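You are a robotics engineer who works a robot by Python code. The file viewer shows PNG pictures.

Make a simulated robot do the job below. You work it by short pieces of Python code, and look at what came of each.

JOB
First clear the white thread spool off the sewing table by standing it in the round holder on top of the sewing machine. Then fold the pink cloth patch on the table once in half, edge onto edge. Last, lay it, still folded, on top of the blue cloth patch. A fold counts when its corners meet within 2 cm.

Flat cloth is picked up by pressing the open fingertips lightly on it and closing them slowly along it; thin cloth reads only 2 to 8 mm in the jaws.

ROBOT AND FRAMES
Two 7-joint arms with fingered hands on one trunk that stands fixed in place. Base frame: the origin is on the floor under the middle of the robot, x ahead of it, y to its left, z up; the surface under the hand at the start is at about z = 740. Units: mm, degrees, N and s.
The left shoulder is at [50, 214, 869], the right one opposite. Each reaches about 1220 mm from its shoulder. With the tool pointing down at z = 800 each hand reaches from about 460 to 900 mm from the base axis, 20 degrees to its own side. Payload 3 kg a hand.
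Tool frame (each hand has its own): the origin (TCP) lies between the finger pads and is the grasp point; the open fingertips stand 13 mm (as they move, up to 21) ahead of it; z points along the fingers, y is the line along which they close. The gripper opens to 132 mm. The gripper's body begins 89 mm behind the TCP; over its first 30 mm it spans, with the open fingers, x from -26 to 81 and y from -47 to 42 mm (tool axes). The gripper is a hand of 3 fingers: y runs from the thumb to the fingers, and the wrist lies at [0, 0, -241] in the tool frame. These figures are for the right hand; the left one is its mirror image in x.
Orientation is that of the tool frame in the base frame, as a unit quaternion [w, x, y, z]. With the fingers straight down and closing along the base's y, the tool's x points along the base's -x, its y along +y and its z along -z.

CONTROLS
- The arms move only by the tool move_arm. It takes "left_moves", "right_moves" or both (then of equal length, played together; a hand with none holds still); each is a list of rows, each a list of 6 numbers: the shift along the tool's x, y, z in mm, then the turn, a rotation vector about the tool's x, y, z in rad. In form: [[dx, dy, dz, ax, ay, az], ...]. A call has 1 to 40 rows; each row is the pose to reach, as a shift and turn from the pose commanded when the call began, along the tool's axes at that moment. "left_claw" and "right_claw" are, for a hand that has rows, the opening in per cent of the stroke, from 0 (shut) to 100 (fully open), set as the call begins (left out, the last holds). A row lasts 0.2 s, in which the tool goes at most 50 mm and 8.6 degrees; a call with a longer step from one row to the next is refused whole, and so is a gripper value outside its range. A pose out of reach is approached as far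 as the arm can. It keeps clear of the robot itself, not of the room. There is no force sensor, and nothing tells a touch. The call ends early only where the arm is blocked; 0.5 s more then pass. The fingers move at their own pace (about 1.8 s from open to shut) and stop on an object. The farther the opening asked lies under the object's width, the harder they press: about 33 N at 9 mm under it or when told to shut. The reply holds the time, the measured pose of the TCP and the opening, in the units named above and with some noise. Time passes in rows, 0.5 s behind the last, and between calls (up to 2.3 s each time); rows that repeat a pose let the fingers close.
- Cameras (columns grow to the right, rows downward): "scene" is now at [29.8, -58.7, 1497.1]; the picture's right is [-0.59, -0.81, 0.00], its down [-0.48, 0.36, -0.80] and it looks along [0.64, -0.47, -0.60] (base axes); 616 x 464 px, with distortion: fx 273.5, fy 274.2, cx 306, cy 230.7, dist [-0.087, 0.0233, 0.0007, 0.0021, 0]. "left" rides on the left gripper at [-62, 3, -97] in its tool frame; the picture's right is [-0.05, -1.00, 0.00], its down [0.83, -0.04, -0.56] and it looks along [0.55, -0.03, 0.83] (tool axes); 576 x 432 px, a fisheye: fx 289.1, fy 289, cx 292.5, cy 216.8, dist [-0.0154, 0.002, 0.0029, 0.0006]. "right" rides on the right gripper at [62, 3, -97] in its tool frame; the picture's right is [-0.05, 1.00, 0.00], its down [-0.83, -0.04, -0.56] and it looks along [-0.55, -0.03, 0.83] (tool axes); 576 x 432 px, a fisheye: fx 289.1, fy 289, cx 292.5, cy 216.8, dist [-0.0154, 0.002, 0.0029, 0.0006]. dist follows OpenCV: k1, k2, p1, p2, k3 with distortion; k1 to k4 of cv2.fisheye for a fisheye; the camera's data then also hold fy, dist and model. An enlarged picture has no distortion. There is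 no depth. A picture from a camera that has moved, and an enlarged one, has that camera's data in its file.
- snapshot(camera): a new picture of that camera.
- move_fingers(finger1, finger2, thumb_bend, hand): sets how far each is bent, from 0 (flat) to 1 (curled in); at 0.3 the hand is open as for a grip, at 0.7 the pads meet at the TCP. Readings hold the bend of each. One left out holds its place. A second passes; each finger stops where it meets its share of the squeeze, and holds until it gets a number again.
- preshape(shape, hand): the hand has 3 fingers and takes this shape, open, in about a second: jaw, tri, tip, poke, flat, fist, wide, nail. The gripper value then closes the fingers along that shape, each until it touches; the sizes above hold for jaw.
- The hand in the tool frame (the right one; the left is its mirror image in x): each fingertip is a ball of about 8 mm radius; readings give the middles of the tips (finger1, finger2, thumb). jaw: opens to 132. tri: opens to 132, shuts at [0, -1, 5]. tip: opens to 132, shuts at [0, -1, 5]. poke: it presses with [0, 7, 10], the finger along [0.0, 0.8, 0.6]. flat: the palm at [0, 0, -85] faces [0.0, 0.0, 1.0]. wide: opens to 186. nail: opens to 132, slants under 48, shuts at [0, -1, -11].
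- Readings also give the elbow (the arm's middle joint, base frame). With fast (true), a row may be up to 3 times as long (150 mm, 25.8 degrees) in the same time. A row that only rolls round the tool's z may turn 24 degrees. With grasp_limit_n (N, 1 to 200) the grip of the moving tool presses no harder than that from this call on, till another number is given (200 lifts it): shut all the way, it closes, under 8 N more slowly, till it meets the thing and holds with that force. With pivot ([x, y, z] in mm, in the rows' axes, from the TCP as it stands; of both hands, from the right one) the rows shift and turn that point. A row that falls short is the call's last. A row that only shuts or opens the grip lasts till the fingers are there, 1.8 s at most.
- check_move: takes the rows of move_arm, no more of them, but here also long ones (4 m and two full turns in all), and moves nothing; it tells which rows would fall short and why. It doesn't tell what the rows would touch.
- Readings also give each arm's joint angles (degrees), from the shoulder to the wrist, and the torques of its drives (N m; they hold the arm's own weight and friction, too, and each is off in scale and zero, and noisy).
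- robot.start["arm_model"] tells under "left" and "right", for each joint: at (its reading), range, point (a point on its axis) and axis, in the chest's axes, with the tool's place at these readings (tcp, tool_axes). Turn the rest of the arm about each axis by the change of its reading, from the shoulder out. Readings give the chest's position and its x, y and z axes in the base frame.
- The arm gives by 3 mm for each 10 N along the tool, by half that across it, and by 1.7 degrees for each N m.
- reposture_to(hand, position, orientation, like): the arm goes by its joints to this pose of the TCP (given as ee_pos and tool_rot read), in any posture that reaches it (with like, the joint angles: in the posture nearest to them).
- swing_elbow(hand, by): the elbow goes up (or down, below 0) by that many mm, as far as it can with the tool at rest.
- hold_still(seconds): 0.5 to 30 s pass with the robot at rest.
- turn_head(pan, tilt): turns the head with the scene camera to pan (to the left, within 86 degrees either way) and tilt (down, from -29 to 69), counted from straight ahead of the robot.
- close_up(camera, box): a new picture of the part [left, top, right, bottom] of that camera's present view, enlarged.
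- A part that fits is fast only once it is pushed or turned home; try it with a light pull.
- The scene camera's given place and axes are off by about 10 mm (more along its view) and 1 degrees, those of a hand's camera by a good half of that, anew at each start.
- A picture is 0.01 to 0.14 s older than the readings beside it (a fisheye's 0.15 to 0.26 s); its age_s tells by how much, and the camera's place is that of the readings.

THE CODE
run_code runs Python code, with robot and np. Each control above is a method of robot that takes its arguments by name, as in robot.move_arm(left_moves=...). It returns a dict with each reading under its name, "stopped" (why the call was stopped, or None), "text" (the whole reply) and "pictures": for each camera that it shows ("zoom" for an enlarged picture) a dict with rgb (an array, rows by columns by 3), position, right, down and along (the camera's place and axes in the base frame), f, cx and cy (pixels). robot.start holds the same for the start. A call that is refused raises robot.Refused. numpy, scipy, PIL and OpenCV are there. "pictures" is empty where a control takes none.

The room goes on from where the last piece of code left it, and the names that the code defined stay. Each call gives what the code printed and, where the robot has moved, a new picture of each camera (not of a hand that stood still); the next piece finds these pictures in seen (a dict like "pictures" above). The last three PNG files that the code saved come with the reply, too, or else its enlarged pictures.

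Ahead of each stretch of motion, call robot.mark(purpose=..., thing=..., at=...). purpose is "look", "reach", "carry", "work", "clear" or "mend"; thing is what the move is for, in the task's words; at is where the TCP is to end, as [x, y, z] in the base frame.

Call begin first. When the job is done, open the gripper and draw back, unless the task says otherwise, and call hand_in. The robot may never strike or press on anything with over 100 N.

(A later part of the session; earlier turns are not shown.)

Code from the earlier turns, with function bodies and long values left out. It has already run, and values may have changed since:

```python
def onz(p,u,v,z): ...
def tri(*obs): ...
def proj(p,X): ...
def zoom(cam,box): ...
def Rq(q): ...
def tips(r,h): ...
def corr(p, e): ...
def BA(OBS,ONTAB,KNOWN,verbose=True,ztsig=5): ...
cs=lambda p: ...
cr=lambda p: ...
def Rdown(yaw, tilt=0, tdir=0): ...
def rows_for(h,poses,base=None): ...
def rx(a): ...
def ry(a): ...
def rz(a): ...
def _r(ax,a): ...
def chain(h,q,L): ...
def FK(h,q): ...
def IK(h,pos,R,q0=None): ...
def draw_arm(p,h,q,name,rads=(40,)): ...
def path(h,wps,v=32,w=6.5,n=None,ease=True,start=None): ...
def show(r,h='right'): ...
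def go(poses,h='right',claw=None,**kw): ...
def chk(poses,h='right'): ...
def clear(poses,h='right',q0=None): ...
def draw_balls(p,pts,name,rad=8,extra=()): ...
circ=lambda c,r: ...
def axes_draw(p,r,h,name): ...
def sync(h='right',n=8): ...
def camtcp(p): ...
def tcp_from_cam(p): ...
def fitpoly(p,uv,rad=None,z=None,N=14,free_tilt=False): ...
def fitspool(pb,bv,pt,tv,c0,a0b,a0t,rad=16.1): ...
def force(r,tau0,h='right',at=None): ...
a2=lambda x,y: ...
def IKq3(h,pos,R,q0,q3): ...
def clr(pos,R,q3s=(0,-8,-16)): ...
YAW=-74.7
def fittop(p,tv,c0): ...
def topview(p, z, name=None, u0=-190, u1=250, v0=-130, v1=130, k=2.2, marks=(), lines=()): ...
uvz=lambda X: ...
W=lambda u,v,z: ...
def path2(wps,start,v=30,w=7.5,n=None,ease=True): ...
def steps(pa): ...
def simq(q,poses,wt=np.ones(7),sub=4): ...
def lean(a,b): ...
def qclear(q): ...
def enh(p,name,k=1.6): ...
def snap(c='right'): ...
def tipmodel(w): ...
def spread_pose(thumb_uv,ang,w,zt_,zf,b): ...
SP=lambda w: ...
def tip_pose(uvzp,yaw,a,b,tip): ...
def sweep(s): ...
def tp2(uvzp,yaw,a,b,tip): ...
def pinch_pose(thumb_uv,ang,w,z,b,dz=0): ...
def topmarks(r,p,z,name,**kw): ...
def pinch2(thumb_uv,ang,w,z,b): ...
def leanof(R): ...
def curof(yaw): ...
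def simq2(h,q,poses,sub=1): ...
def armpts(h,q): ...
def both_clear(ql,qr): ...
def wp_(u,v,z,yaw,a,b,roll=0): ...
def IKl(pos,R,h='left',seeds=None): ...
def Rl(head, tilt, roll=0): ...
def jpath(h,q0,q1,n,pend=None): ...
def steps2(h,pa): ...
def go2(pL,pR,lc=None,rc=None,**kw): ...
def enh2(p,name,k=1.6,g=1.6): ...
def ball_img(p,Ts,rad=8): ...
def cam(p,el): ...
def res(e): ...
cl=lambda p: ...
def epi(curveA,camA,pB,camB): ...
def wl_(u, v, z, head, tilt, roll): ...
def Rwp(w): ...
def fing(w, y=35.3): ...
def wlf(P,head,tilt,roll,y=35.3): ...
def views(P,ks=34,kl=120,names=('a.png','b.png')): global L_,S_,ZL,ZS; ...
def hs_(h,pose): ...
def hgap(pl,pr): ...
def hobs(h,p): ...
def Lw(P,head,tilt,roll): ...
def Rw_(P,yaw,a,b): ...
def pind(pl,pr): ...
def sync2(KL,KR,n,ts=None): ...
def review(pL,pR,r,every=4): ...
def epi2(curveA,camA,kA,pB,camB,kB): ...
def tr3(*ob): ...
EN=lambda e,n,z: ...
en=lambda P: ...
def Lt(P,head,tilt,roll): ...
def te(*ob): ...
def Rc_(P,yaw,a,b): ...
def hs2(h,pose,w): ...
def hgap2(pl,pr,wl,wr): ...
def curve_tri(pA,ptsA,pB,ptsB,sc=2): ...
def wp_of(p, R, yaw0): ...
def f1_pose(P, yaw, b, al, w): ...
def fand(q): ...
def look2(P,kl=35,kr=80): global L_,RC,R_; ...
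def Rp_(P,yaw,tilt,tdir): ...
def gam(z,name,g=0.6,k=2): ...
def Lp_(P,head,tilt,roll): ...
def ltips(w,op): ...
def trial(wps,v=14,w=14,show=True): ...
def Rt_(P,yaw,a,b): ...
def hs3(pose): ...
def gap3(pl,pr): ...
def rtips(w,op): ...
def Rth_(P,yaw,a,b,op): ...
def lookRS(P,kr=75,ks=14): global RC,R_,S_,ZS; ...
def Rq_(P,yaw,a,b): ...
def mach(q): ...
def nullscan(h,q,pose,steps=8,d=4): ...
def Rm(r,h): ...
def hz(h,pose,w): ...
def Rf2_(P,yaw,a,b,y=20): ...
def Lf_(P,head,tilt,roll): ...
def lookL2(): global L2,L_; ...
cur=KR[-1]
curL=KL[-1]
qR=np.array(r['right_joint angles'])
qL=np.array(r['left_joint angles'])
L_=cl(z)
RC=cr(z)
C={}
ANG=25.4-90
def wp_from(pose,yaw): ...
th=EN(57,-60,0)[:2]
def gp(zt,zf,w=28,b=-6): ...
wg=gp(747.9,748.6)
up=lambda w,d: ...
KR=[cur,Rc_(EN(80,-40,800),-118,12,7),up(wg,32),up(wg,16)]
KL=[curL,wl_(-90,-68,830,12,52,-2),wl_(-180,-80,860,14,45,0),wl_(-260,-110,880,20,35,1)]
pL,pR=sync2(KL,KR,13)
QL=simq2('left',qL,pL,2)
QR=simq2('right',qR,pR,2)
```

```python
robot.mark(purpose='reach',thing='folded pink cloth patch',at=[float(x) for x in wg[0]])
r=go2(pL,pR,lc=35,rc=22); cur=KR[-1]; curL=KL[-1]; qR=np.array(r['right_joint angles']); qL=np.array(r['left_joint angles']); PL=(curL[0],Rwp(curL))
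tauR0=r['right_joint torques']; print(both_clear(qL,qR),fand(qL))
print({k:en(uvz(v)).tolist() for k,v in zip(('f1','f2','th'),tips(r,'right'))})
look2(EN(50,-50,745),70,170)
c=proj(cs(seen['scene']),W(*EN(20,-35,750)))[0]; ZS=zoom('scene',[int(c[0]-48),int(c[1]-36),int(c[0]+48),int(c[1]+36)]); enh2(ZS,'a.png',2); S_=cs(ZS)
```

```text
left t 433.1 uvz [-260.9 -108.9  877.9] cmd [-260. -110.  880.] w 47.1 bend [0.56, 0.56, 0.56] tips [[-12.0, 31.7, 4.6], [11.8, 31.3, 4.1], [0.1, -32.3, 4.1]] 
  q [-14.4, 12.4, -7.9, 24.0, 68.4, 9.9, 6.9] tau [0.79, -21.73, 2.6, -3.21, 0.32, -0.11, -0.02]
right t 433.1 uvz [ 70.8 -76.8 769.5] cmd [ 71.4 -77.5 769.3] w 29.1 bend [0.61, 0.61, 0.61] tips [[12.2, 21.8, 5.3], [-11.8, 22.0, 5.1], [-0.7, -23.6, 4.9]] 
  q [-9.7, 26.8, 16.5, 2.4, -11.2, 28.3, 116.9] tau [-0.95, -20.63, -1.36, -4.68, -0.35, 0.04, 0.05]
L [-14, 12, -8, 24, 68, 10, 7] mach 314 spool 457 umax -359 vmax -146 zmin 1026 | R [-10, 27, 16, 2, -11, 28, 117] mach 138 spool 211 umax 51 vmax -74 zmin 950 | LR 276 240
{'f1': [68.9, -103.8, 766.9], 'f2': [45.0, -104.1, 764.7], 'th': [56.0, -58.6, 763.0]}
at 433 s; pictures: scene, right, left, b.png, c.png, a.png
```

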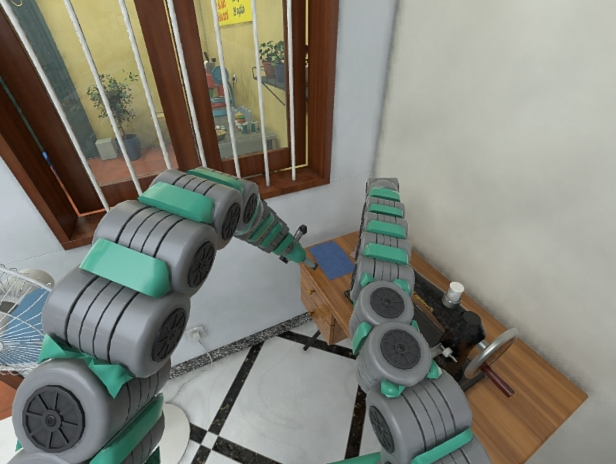

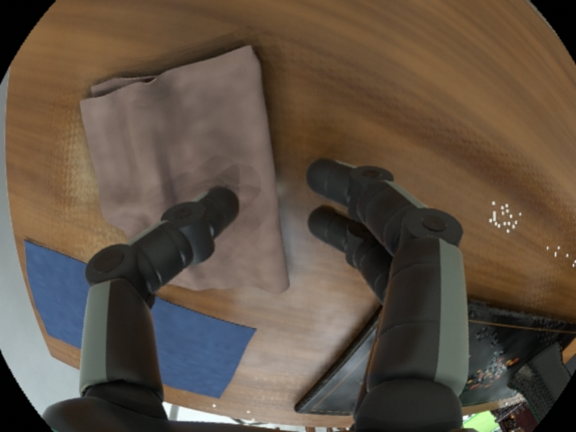

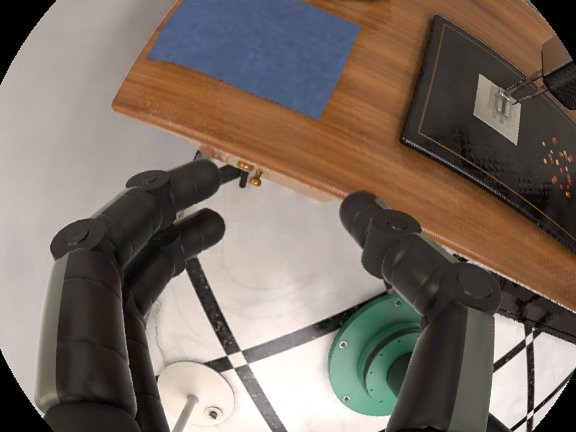

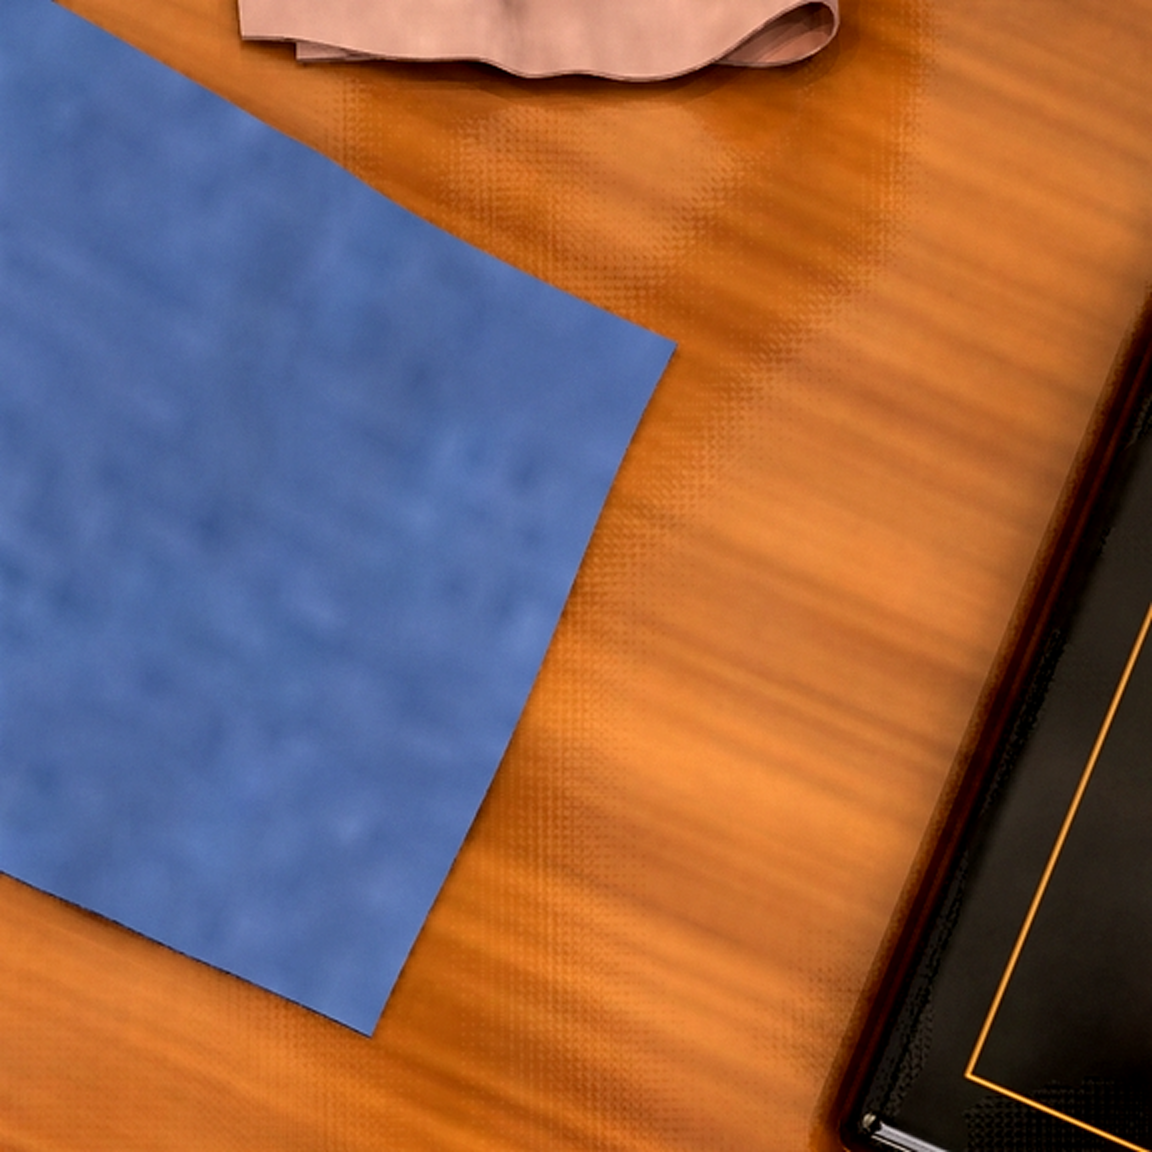

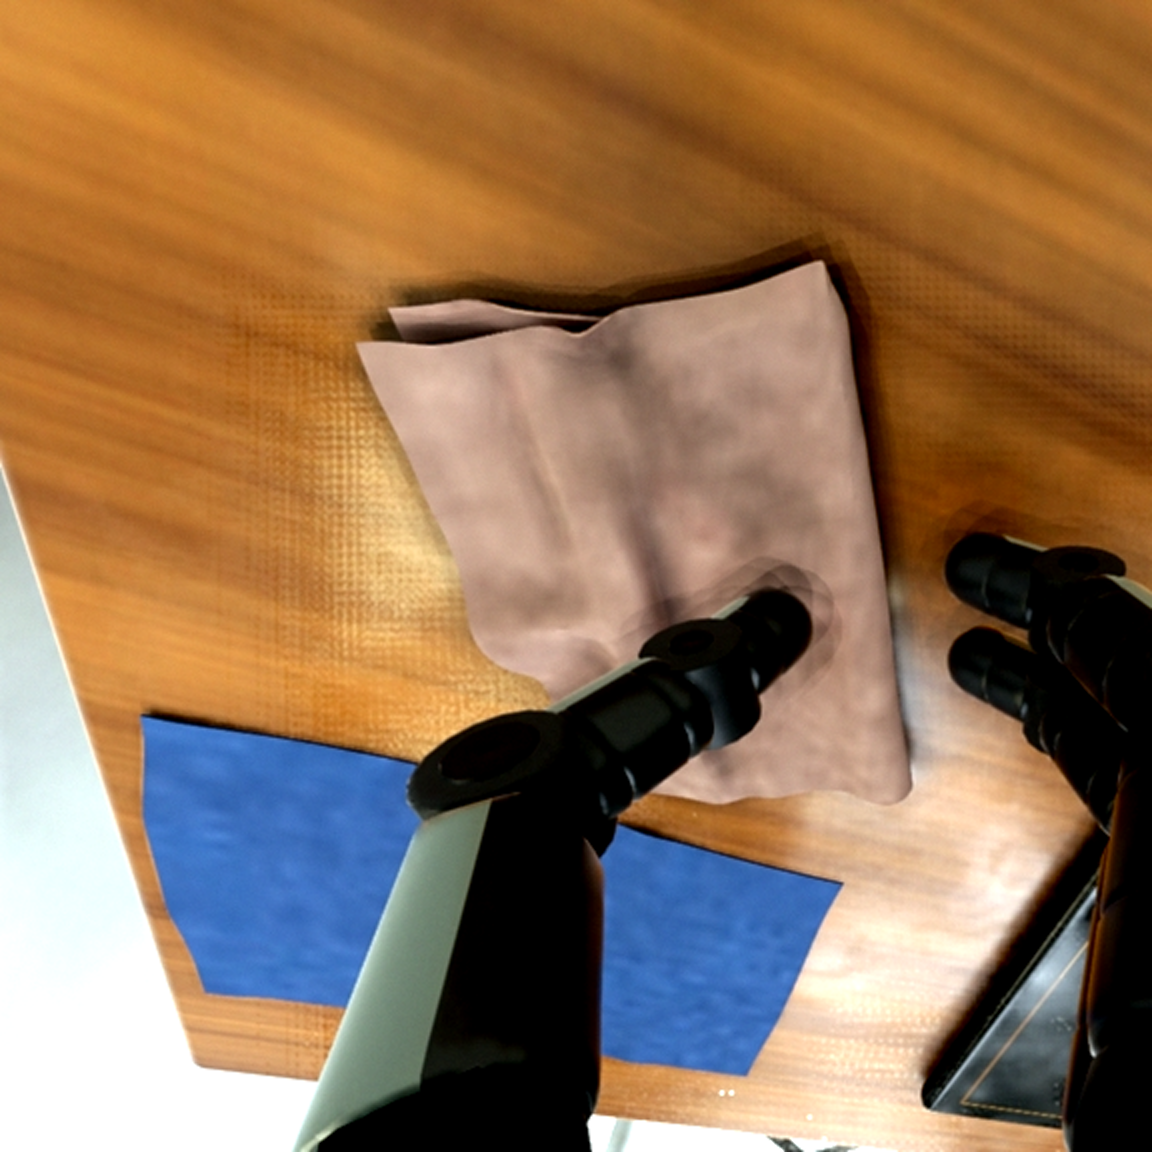

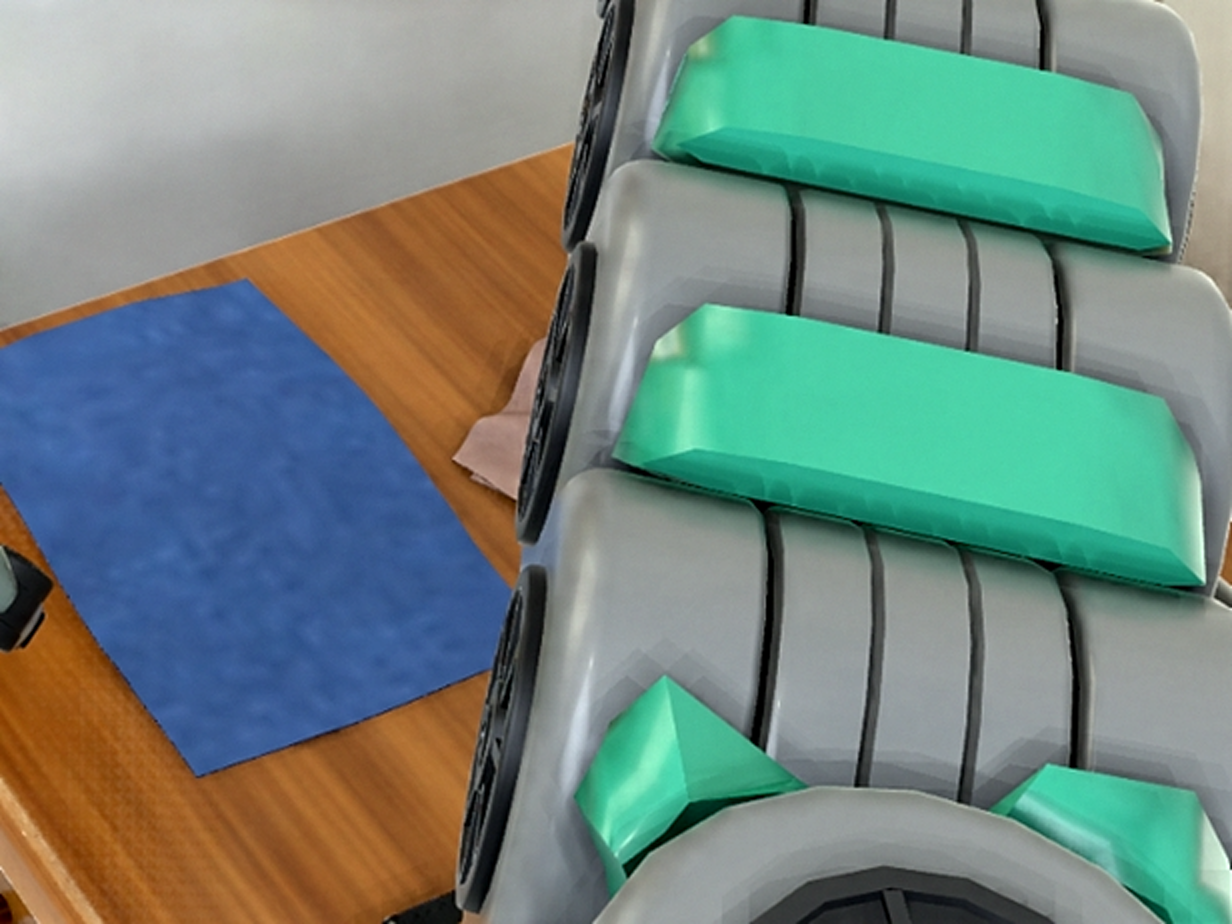

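```python
wg=gp(748.2,748.9)
pa=path2([wg],cur,v=7,w=6,n=4)
r=go2(None,pa); cur=wg
print({k:en(uvz(v)).tolist() for k,v in zip(('f1','f2','th'),tips(r,'right'))},force(r,tauR0,'right')[0].round(1))
F=force(r,tauR0,'right')[0]
assert F[2]>1.5, 'no contact'
rows=[(wg[0]+[0,0,dz],Rwp(wg)) for dz in (0,0,0.2,0.5,0.8,1.0,1.0)]
r=go2(None,rows,rc=0,grasp_limit_n=25); cur=up(wg,1.0); qR=np.array(r['right_joint angles'])
print({k:en(uvz(v)).tolist() for k,v in zip(('f1','f2','th'),tips(r,'right'))},force(r,tauR0,'right')[0].round(1))
look2(EN(50,-70,745),50,130)
```

```text
right t 434.0 uvz [ 70.4 -76.7 755.7] cmd [ 71.4 -77.5 753.6] w 29.1 bend [0.61, 0.61, 0.61] tips [[12.2, 21.8, 5.3], [-11.8, 22.0, 5.1], [0.4, -23.4, 4.2]] 
  q [-9.8, 27.1, 16.5, 2.5, -10.7, 27.9, 117.0] tau [-0.91, -16.06, -0.91, -2.55, -0.35, 0.53, 0.04]
{'f1': [68.5, -103.5, 753.1], 'f2': [44.6, -103.8, 750.9], 'th': [56.7, -58.4, 750.0]} [0.2 0.2 1.9]
right t 436.3 uvz [ 71.  -76.3 756. ] cmd [ 71.4 -77.5 754.6] w 0.0 bend [0.72, 0.72, 0.7] tips [[12.5, 2.6, 6.0], [-11.9, 3.3, 4.9], [0.2, -6.6, 3.8]] 
  q [-9.7, 27.2, 16.5, 2.5, -10.6, 27.9, 116.9] tau [-0.12, -14.46, -1.37, 0.3, -0.14, 0.07, -0.01]
{'f1': [69.6, -84.3, 751.5], 'f2': [45.2, -85.1, 750.2], 'th': [57.1, -75.1, 751.8]} [-0.7  0.2  3.7]
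at 436 s; pictures: scene, right, b.png, c.png
```

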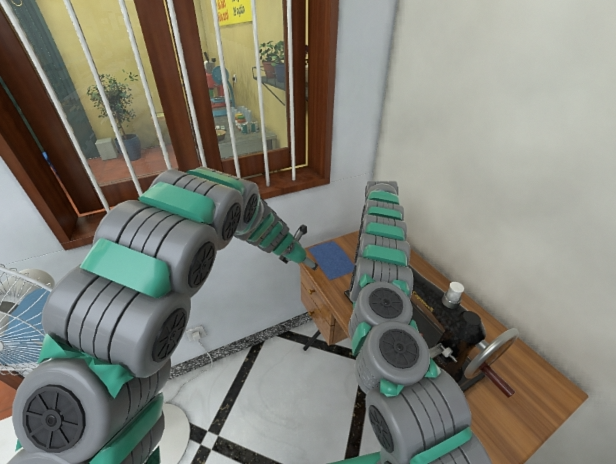

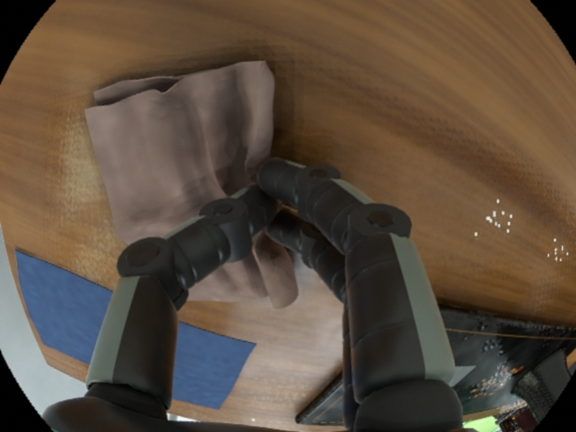

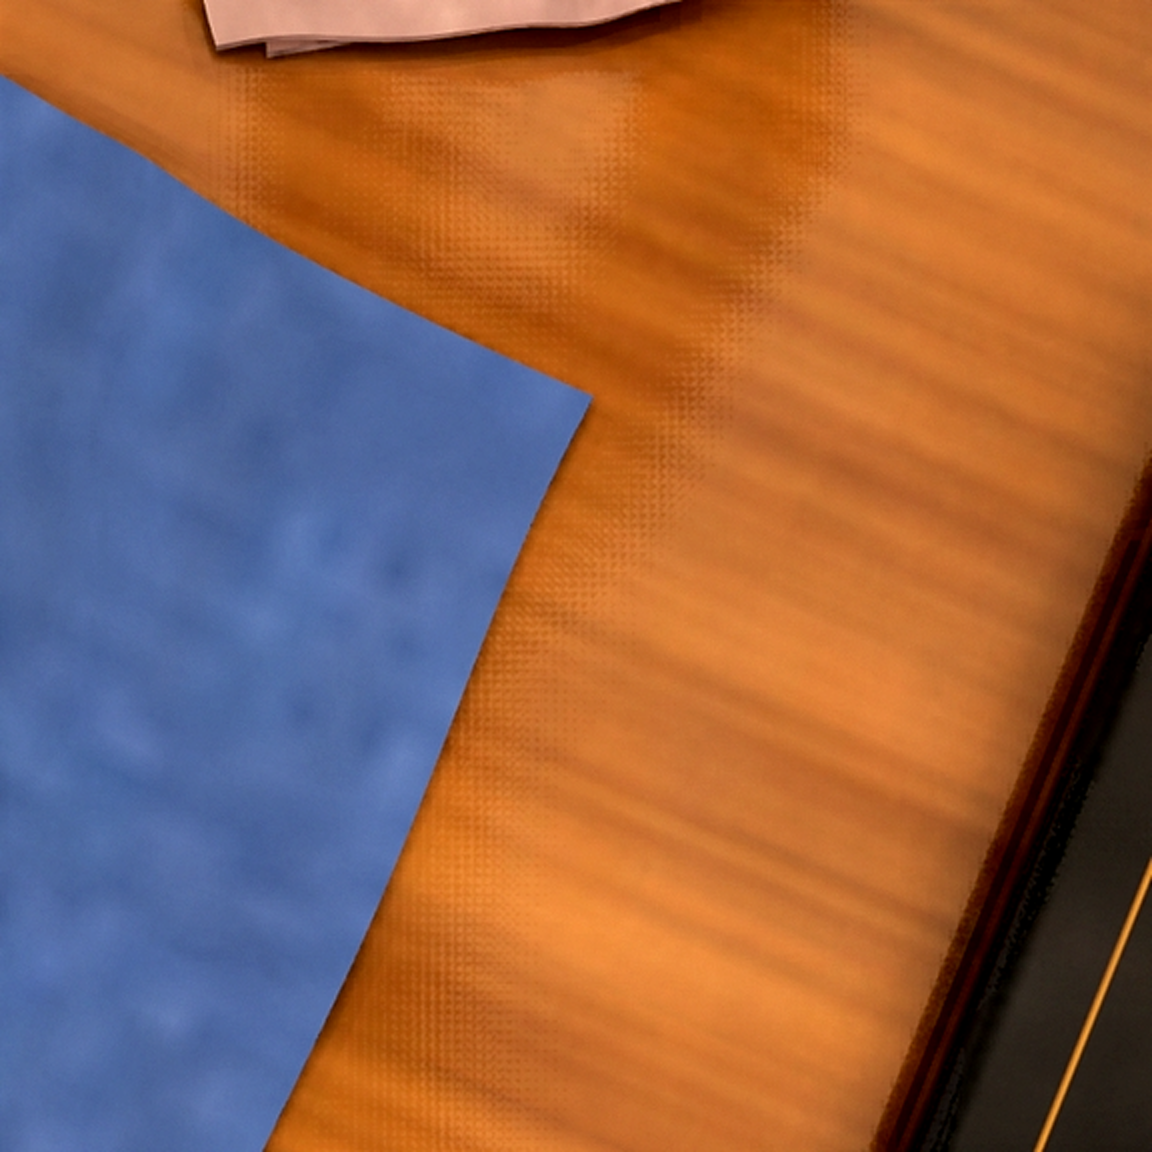

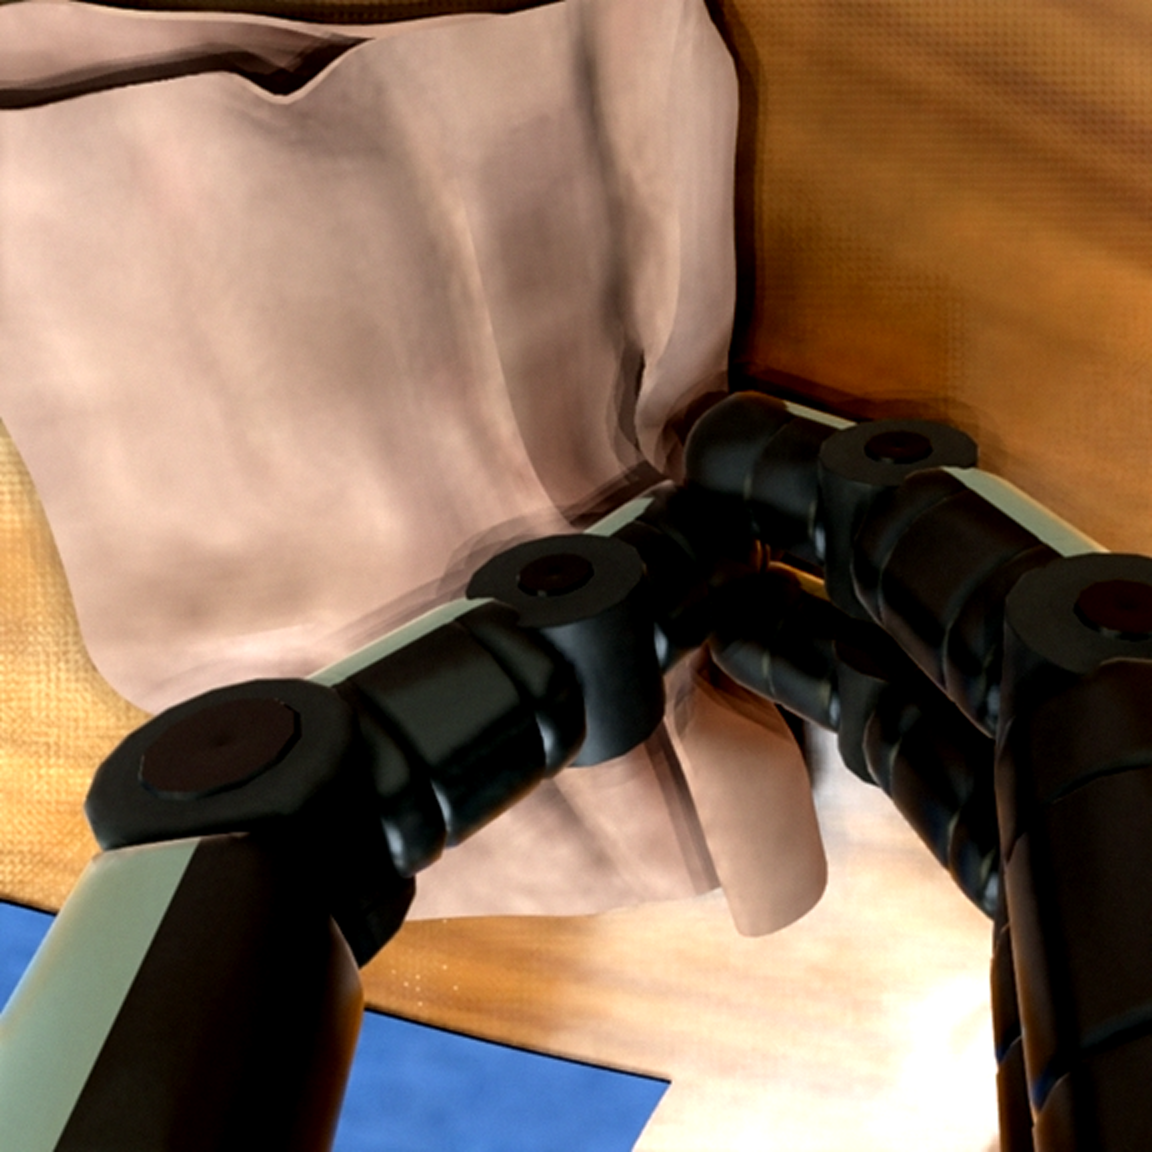

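```python
w1=up(wg,37); pa=path2([w1],cur,v=10,w=6)
robot.mark(purpose='carry',thing='folded pink cloth patch',at=[float(x) for x in W(-58,-6,756)])
r=go2(None,pa); cur=w1; qR=np.array(r['right_joint angles'])
look2(EN(50,-50,765),50,150)
```

```text
right t 437.9 uvz [ 70.2 -77.4 792.2] cmd [ 71.4 -77.5 790.6] w 0.0 bend [0.72, 0.72, 0.7] tips [[12.5, 2.6, 6.0], [-11.9, 3.3, 4.9], [0.2, -6.6, 3.8]] 
  q [-9.9, 26.4, 16.4, 2.0, -11.9, 29.2, 116.7] tau [-0.82, -20.82, -1.6, -3.87, -0.32, -0.2, 0.05]
at 438 s; pictures: scene, right, b.png, c.png
```

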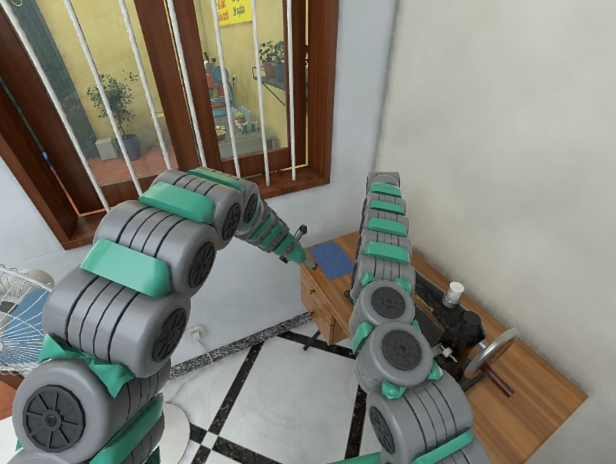

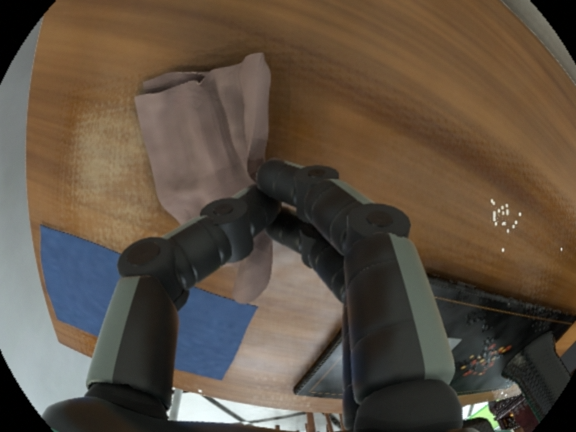

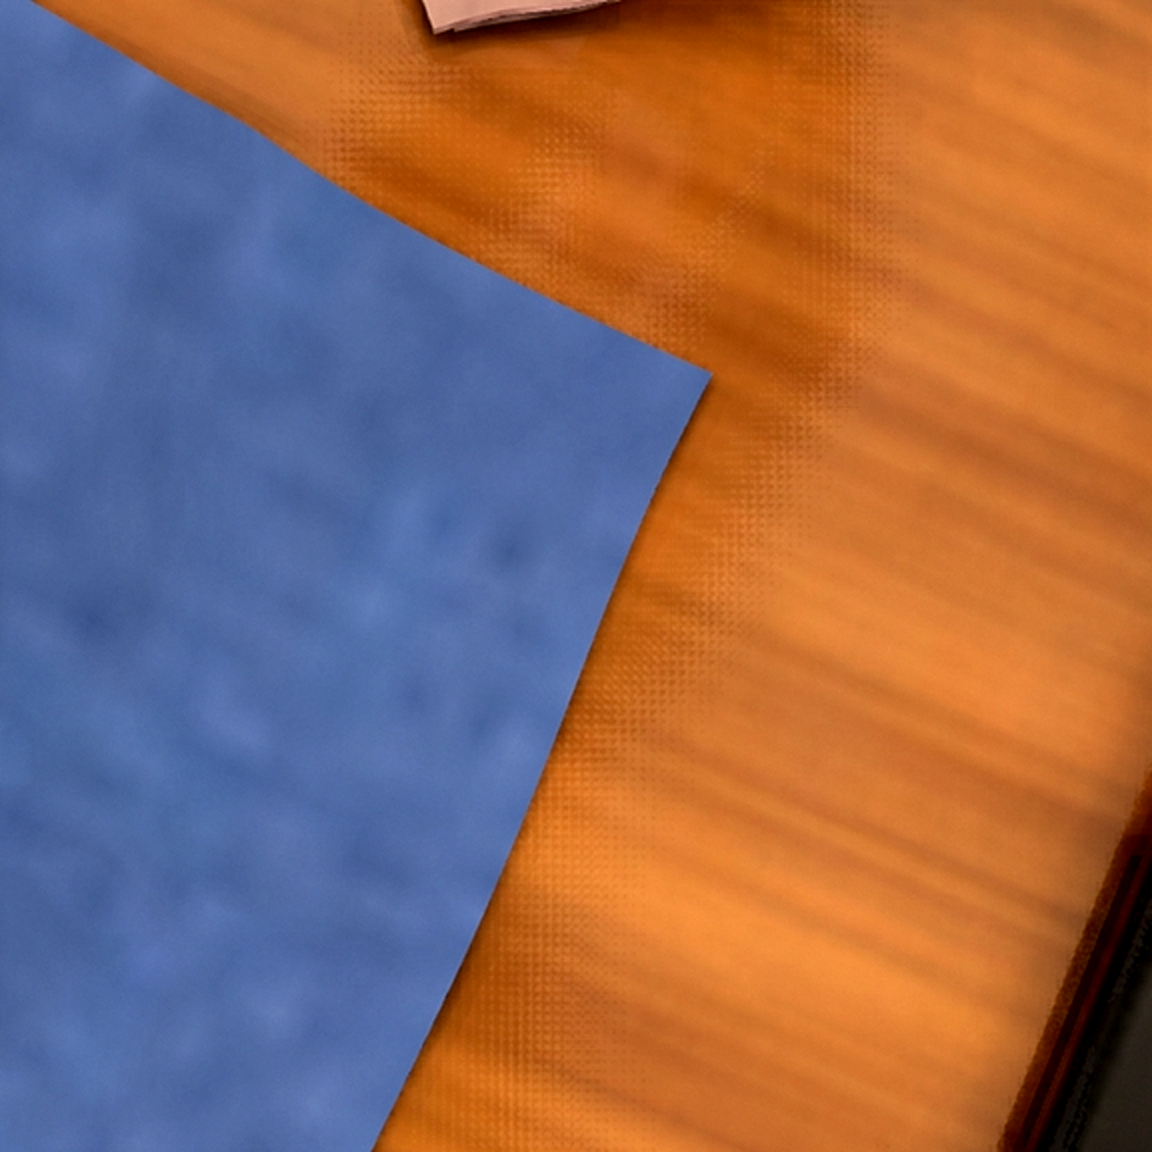

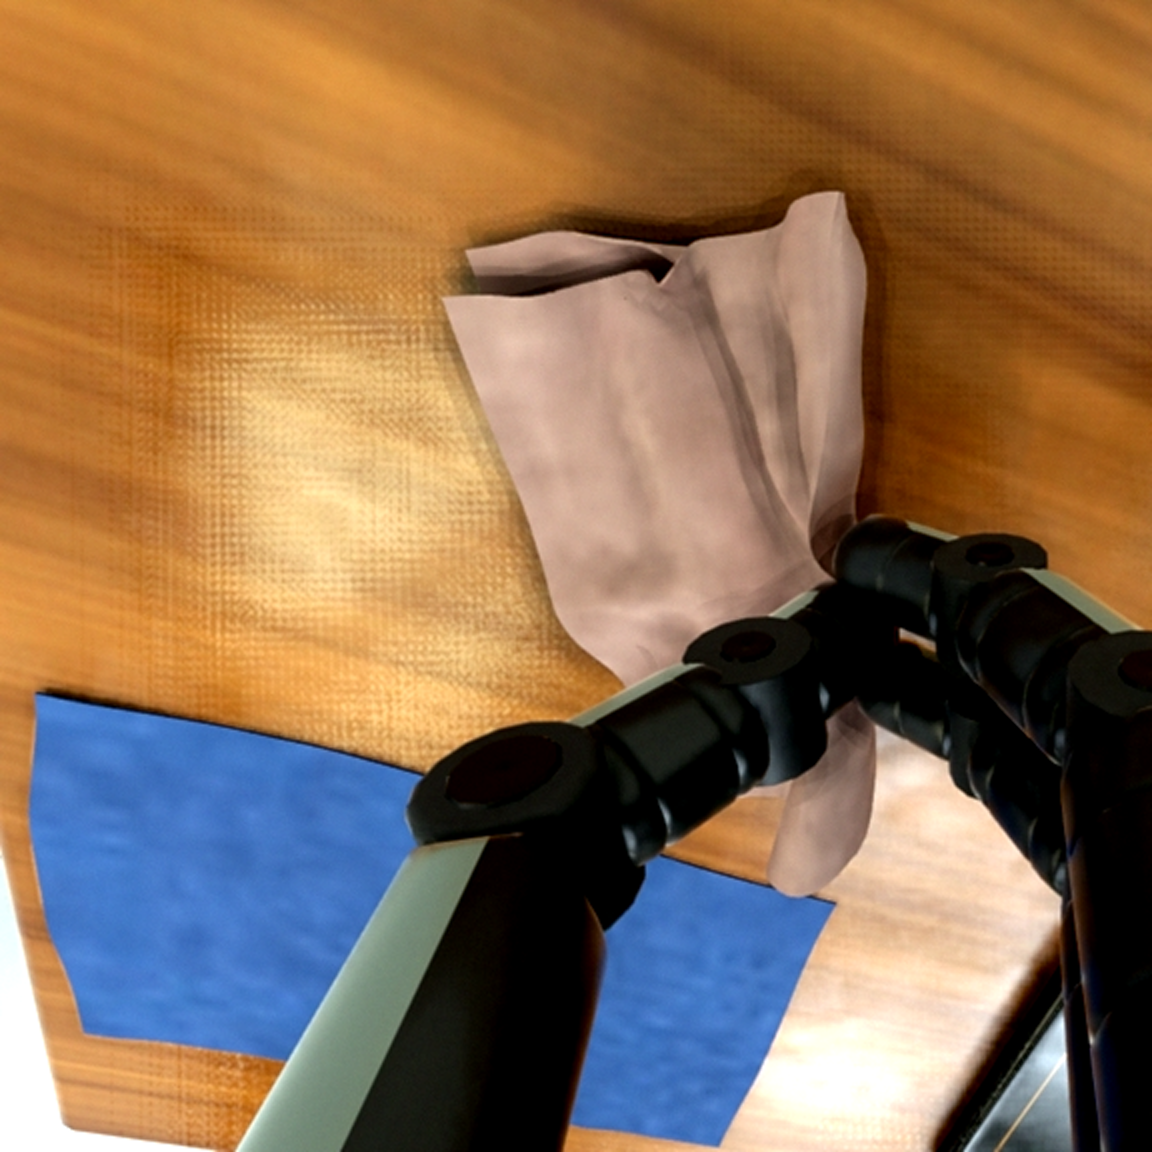

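```python
print(cur[1:],uvz(cur[0]))
wA=(W(66,-66,835),)+cur[1:]
wB=(W(40,-52,868),cur[1]+6,5,cur[3],0)
wC=(W(-50,-18,874),YAW-22,2,cur[3],0)
wD=(W(-118,-6,868),YAW,0,cur[3],0)
pa=path2([wA,wB,wC,wD],cur,v=17,w=6); Q=simq2('right',qR,pa,2)
print(len(pa),steps2('right',pa),[mach(q)[0] for q in Q],[hgap2(PL,p,47,0)[0] for p in pa]); print(both_clear(qL,Q[-1]))
wE=(W(-60,-6,760),YAW,0,cur[3],0); pb=path2([wE],wD,v=17,w=6); Q2=simq2('right',Q[-1],pb,2); print([mach(q)[0] for q in Q2],both_clear(qL,Q2[-1]))
```

```text
(-139.50459416494286, 7.153521999312002, -82.42834721204466, 0) [ 71.4 -77.5 790.6]
18 (np.float64(16.384979598305193), np.float64(5.78343863476804)) [153, 158, 163, 168, 173, 179, 186, 194, 202, 208, 214, 221, 227, 234, 241, 248, 254, 256] [243, 244, 244, 244, 239, 231, 220, 209, 200, 192, 182, 167, 151, 135, 120, 104, 91, 86]
L [-14, 12, -8, 24, 68, 10, 7] mach 314 spool 457 umax -359 vmax -146 zmin 1026 | R [-1, 23, 2, 4, -2, 31, 71] mach 257 spool 263 umax -118 vmax -6 zmin 1049 | LR 243
[253, 245, 236, 226, 216, 205, 194, 183, 174, 170] L [-14, 12, -8, 24, 68, 10, 7] mach 314 spool 457 umax -359 vmax -146 zmin 1026 | R [1, 27, 3, 3, -1, 29, 67] mach 170 spool 221 umax -60 vmax -6 zmin 941 | LR 237
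at 438 s; pictures: none, as the robot has not moved
```

```python
r=go2(None,pa); cur=wD; qR=np.array(r['right_joint angles']); print(both_clear(qL,qR))
look2((-130,-6,800),130,150)
c=proj(cs(seen['scene']),W(-120,-6,790))[0]; ZS=zoom('scene',[int(c[0]-48),int(c[1]-36),int(c[0]+48),int(c[1]+36)]); enh2(ZS,'a.png',2); S_=cs(ZS)
```

```text
right t 442.1 uvz [-119.2   -6.2  869.3] cmd [-118.   -6.  868.] w 0.0 bend [0.72, 0.72, 0.7] tips [[12.0, 1.2, 6.1], [-11.9, 3.3, 4.9], [-0.3, -4.6, 4.0]] 
  q [1.2, 23.0, 0.6, 4.6, -0.6, 30.9, 72.0] tau [0.63, -21.59, 1.13, 0.68, -0.24, -0.28, -0.05]
L [-14, 12, -8, 24, 68, 10, 7] mach 314 spool 457 umax -359 vmax -146 zmin 1026 | R [1, 23, 1, 5, -1, 31, 72] mach 258 spool 261 umax -121 vmax -6 zmin 1049 | LR 245
at 444 s; pictures: scene, right, b.png, c.png, a.png
```

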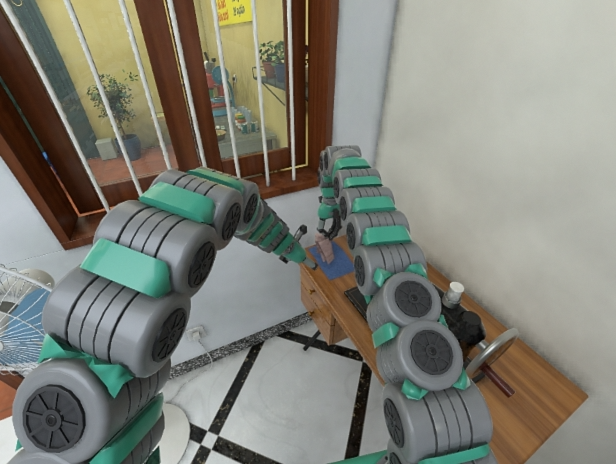

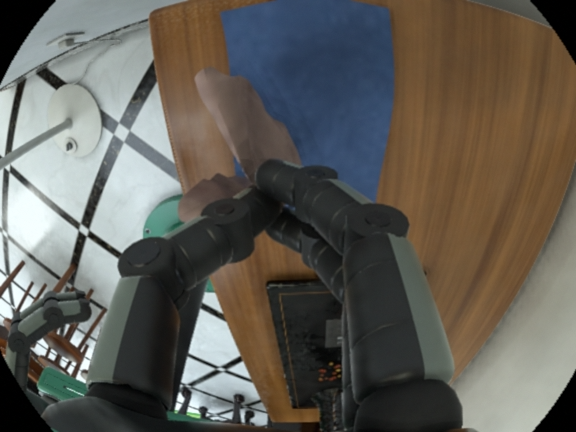

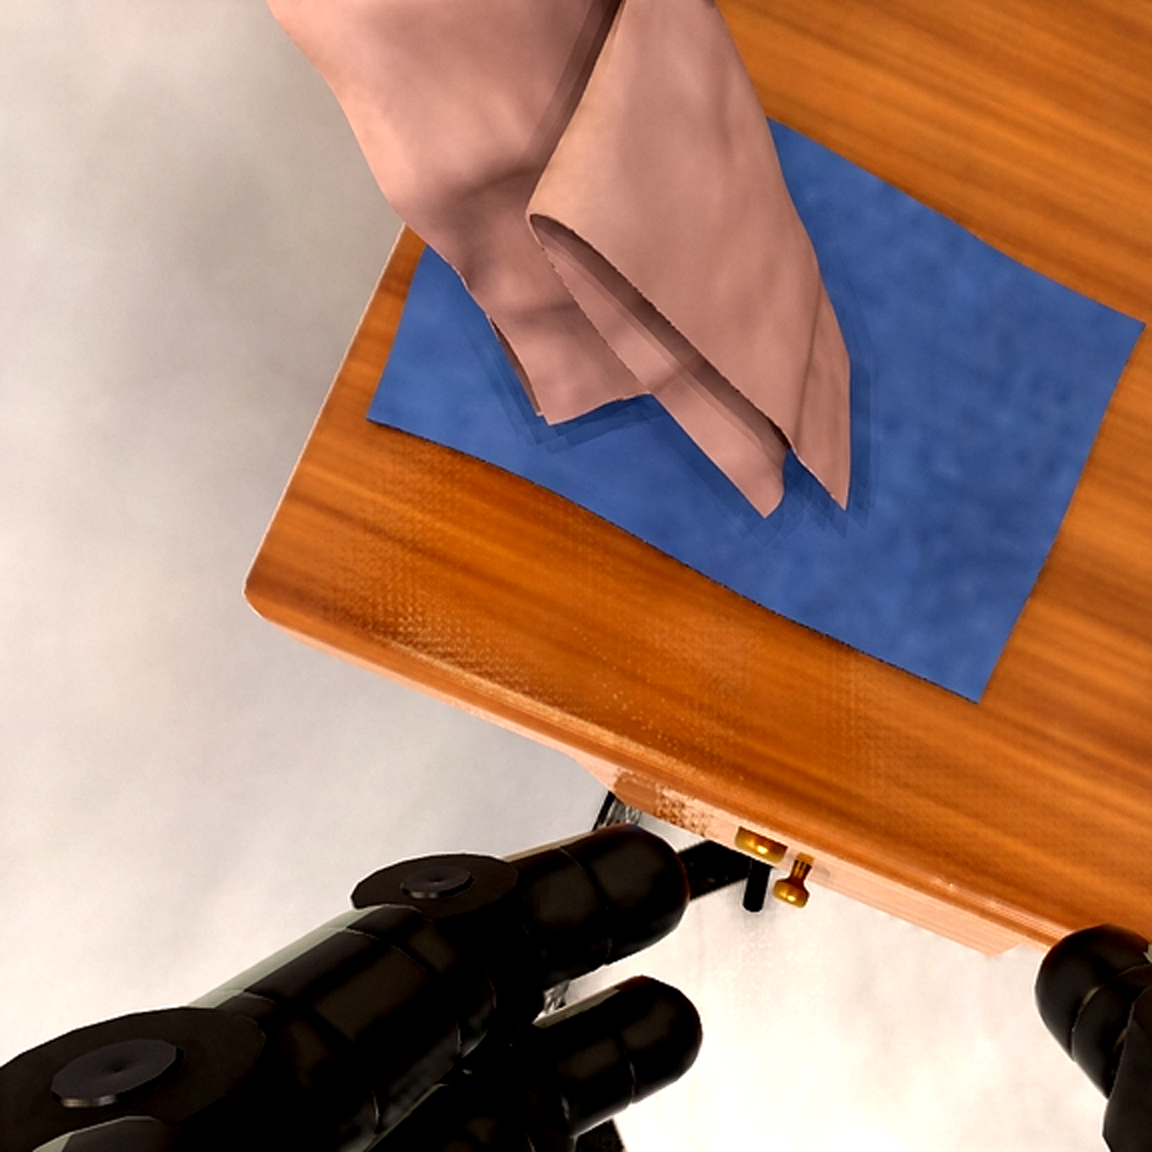

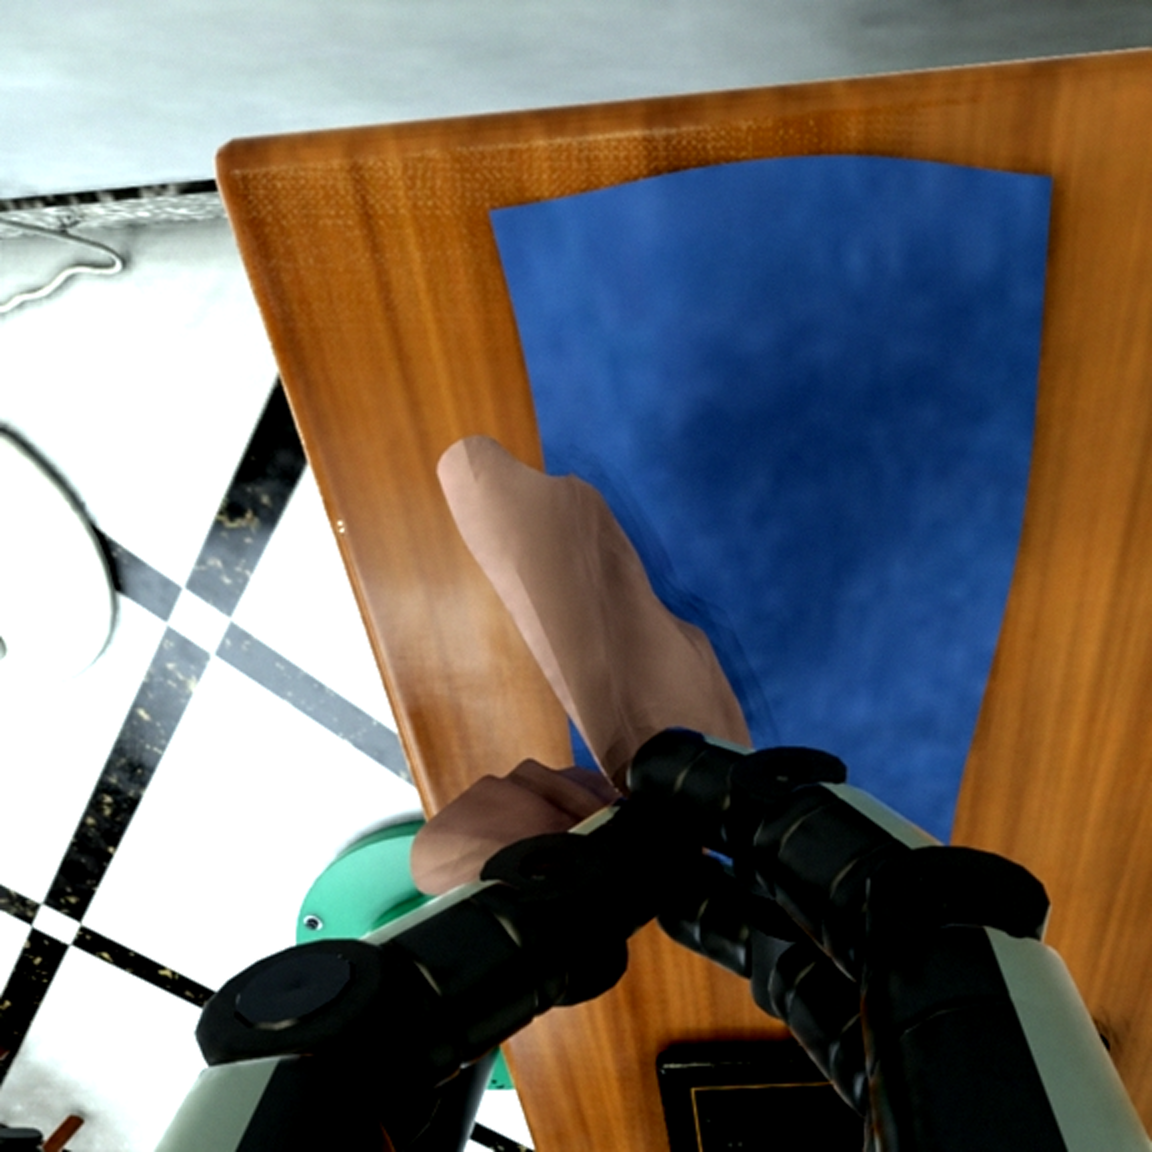

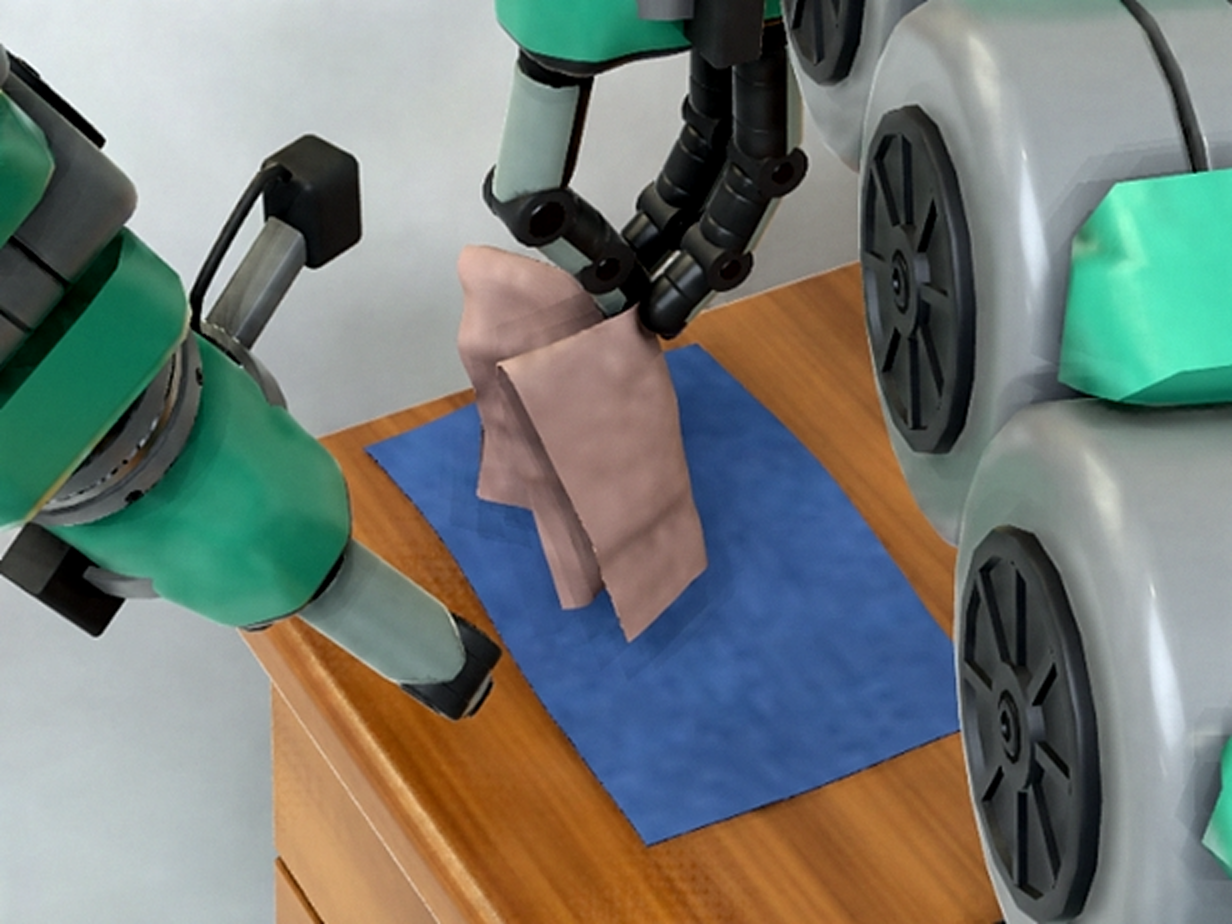

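```python
def tu(*ob): 
    X,rs=tri(*ob); return uvz(X).round(1),rs
for nm,a_,b_ in (('cnear',(499,364),(530,213)),('p4',(629,642),(846,509)),('p3',(562,608),(767,517)),('p2',(478,496),(550,424)),('spine',(706,566),(849,365))):
    print(nm,tu((S_,a_[0]/2,a_[1]/2),(L_,b_[0]/2,b_[1]/2)))
print('cfar',tu((S_,467/2,247/2),(RC,462/2,442/2)),'cnear',tu((S_,499/2,364/2),(RC,420/2,880/2)))
for nm,(u,v) in dict(a=(366,449),b=(696,345),c=(647,845)).items(): print('blue',uvz(onz(S_,u/2,v/2,741)).round(1))
for nm,(u,v) in dict(a=(490,211),b=(1052,178)).items(): print('blueR',uvz(onz(RC,u/2,v/2,741)).round(1))
```

```text
cnear (array([-168.7,  -12.7,  857.2]), [1.5, 1.5])
p4 (array([-142.1,  -52.7,  768.8]), [1.7, 1.7])
p3 (array([-156.2,  -36.5,  774.7]), [2.0, 2.0])
p2 (array([-150.1,   31.7,  762.4]), [1.6, 1.6])
spine (array([-109.8,  -40.3,  776. ]), [0.8, 0.8])
cfar (array([-146.6,   50.8,  846.8]), [0.8, 0.8]) cnear (array([-168.2,  -15.2,  856.7]), [2.2, 2.2])
blue [-163.6   89.3  741. ]
blue [-37.   89.8 741. ]
blue [-165.3 -105.6  741. ]
blueR [-162.2   90.3  741. ]
blueR [-35.3  90.7 741. ]
at 444 s; pictures: none, as the robot has not moved
```

```python
yw=YAW-14
wps=[(W(-139,-6,860),yw,0,0,0),(W(-137,-6,846),yw,0,0,0),(W(-124,-6,831),yw,0,0,0),(W(-100,-6,819),yw,0,0,0),(W(-80,-6,803),yw,0,0,0)]
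pa=path2(wps,cur,v=9,w=4); Q=simq2('right',qR,pa,2)
print(len(pa),steps2('right',pa),[hgap2(PL,p,47,0)[0] for p in pa],both_clear(qL,Q[-1]))
r=go2(None,pa); cur=wps[-1]; qR=np.array(r['right_joint angles'])
def look3(P=(-105,-6,765),kl=105,kr=150,ks=30):
    global ZS,S_
    look2(P,kl,kr)
    c=proj(cs(seen['scene']),W(*P))[0]; ZS=zoom('scene',[int(c[0]-ks*4/3),int(c[1]-ks),int(c[0]+ks*4/3),int(c[1]+ks)]); enh2(ZS,'a.png',2); S_=cs(ZS)
look3()
```

```text
16 (np.float64(8.319031131817862), np.float64(3.6975712771274414)) [85, 82, 80, 78, 78, 79, 82, 88, 94, 101, 107, 113, 120, 126, 131, 134] L [-14, 12, -8, 24, 68, 10, 7] mach 314 spool 457 umax -359 vmax -146 zmin 1026 | R [1, 25, 3, 4, -1, 29, 82] mach 205 spool 238 umax -80 vmax -6 zmin 984 | LR 243
right t 447.7 uvz [-80.8  -6.1 803.4] cmd [-80.  -6. 803.] w 0.0 bend [0.72, 0.72, 0.7] tips [[12.0, 1.2, 6.1], [-12.2, 1.8, 5.2], [-0.3, -4.6, 4.0]] 
  q [0.3, 25.1, 3.2, 4.1, -1.6, 29.4, 82.2] tau [-0.6, -24.18, -0.4, -5.61, -0.08, 0.08, 0.1]
at 448 s; pictures: scene, right, b.png, c.png, a.png
```

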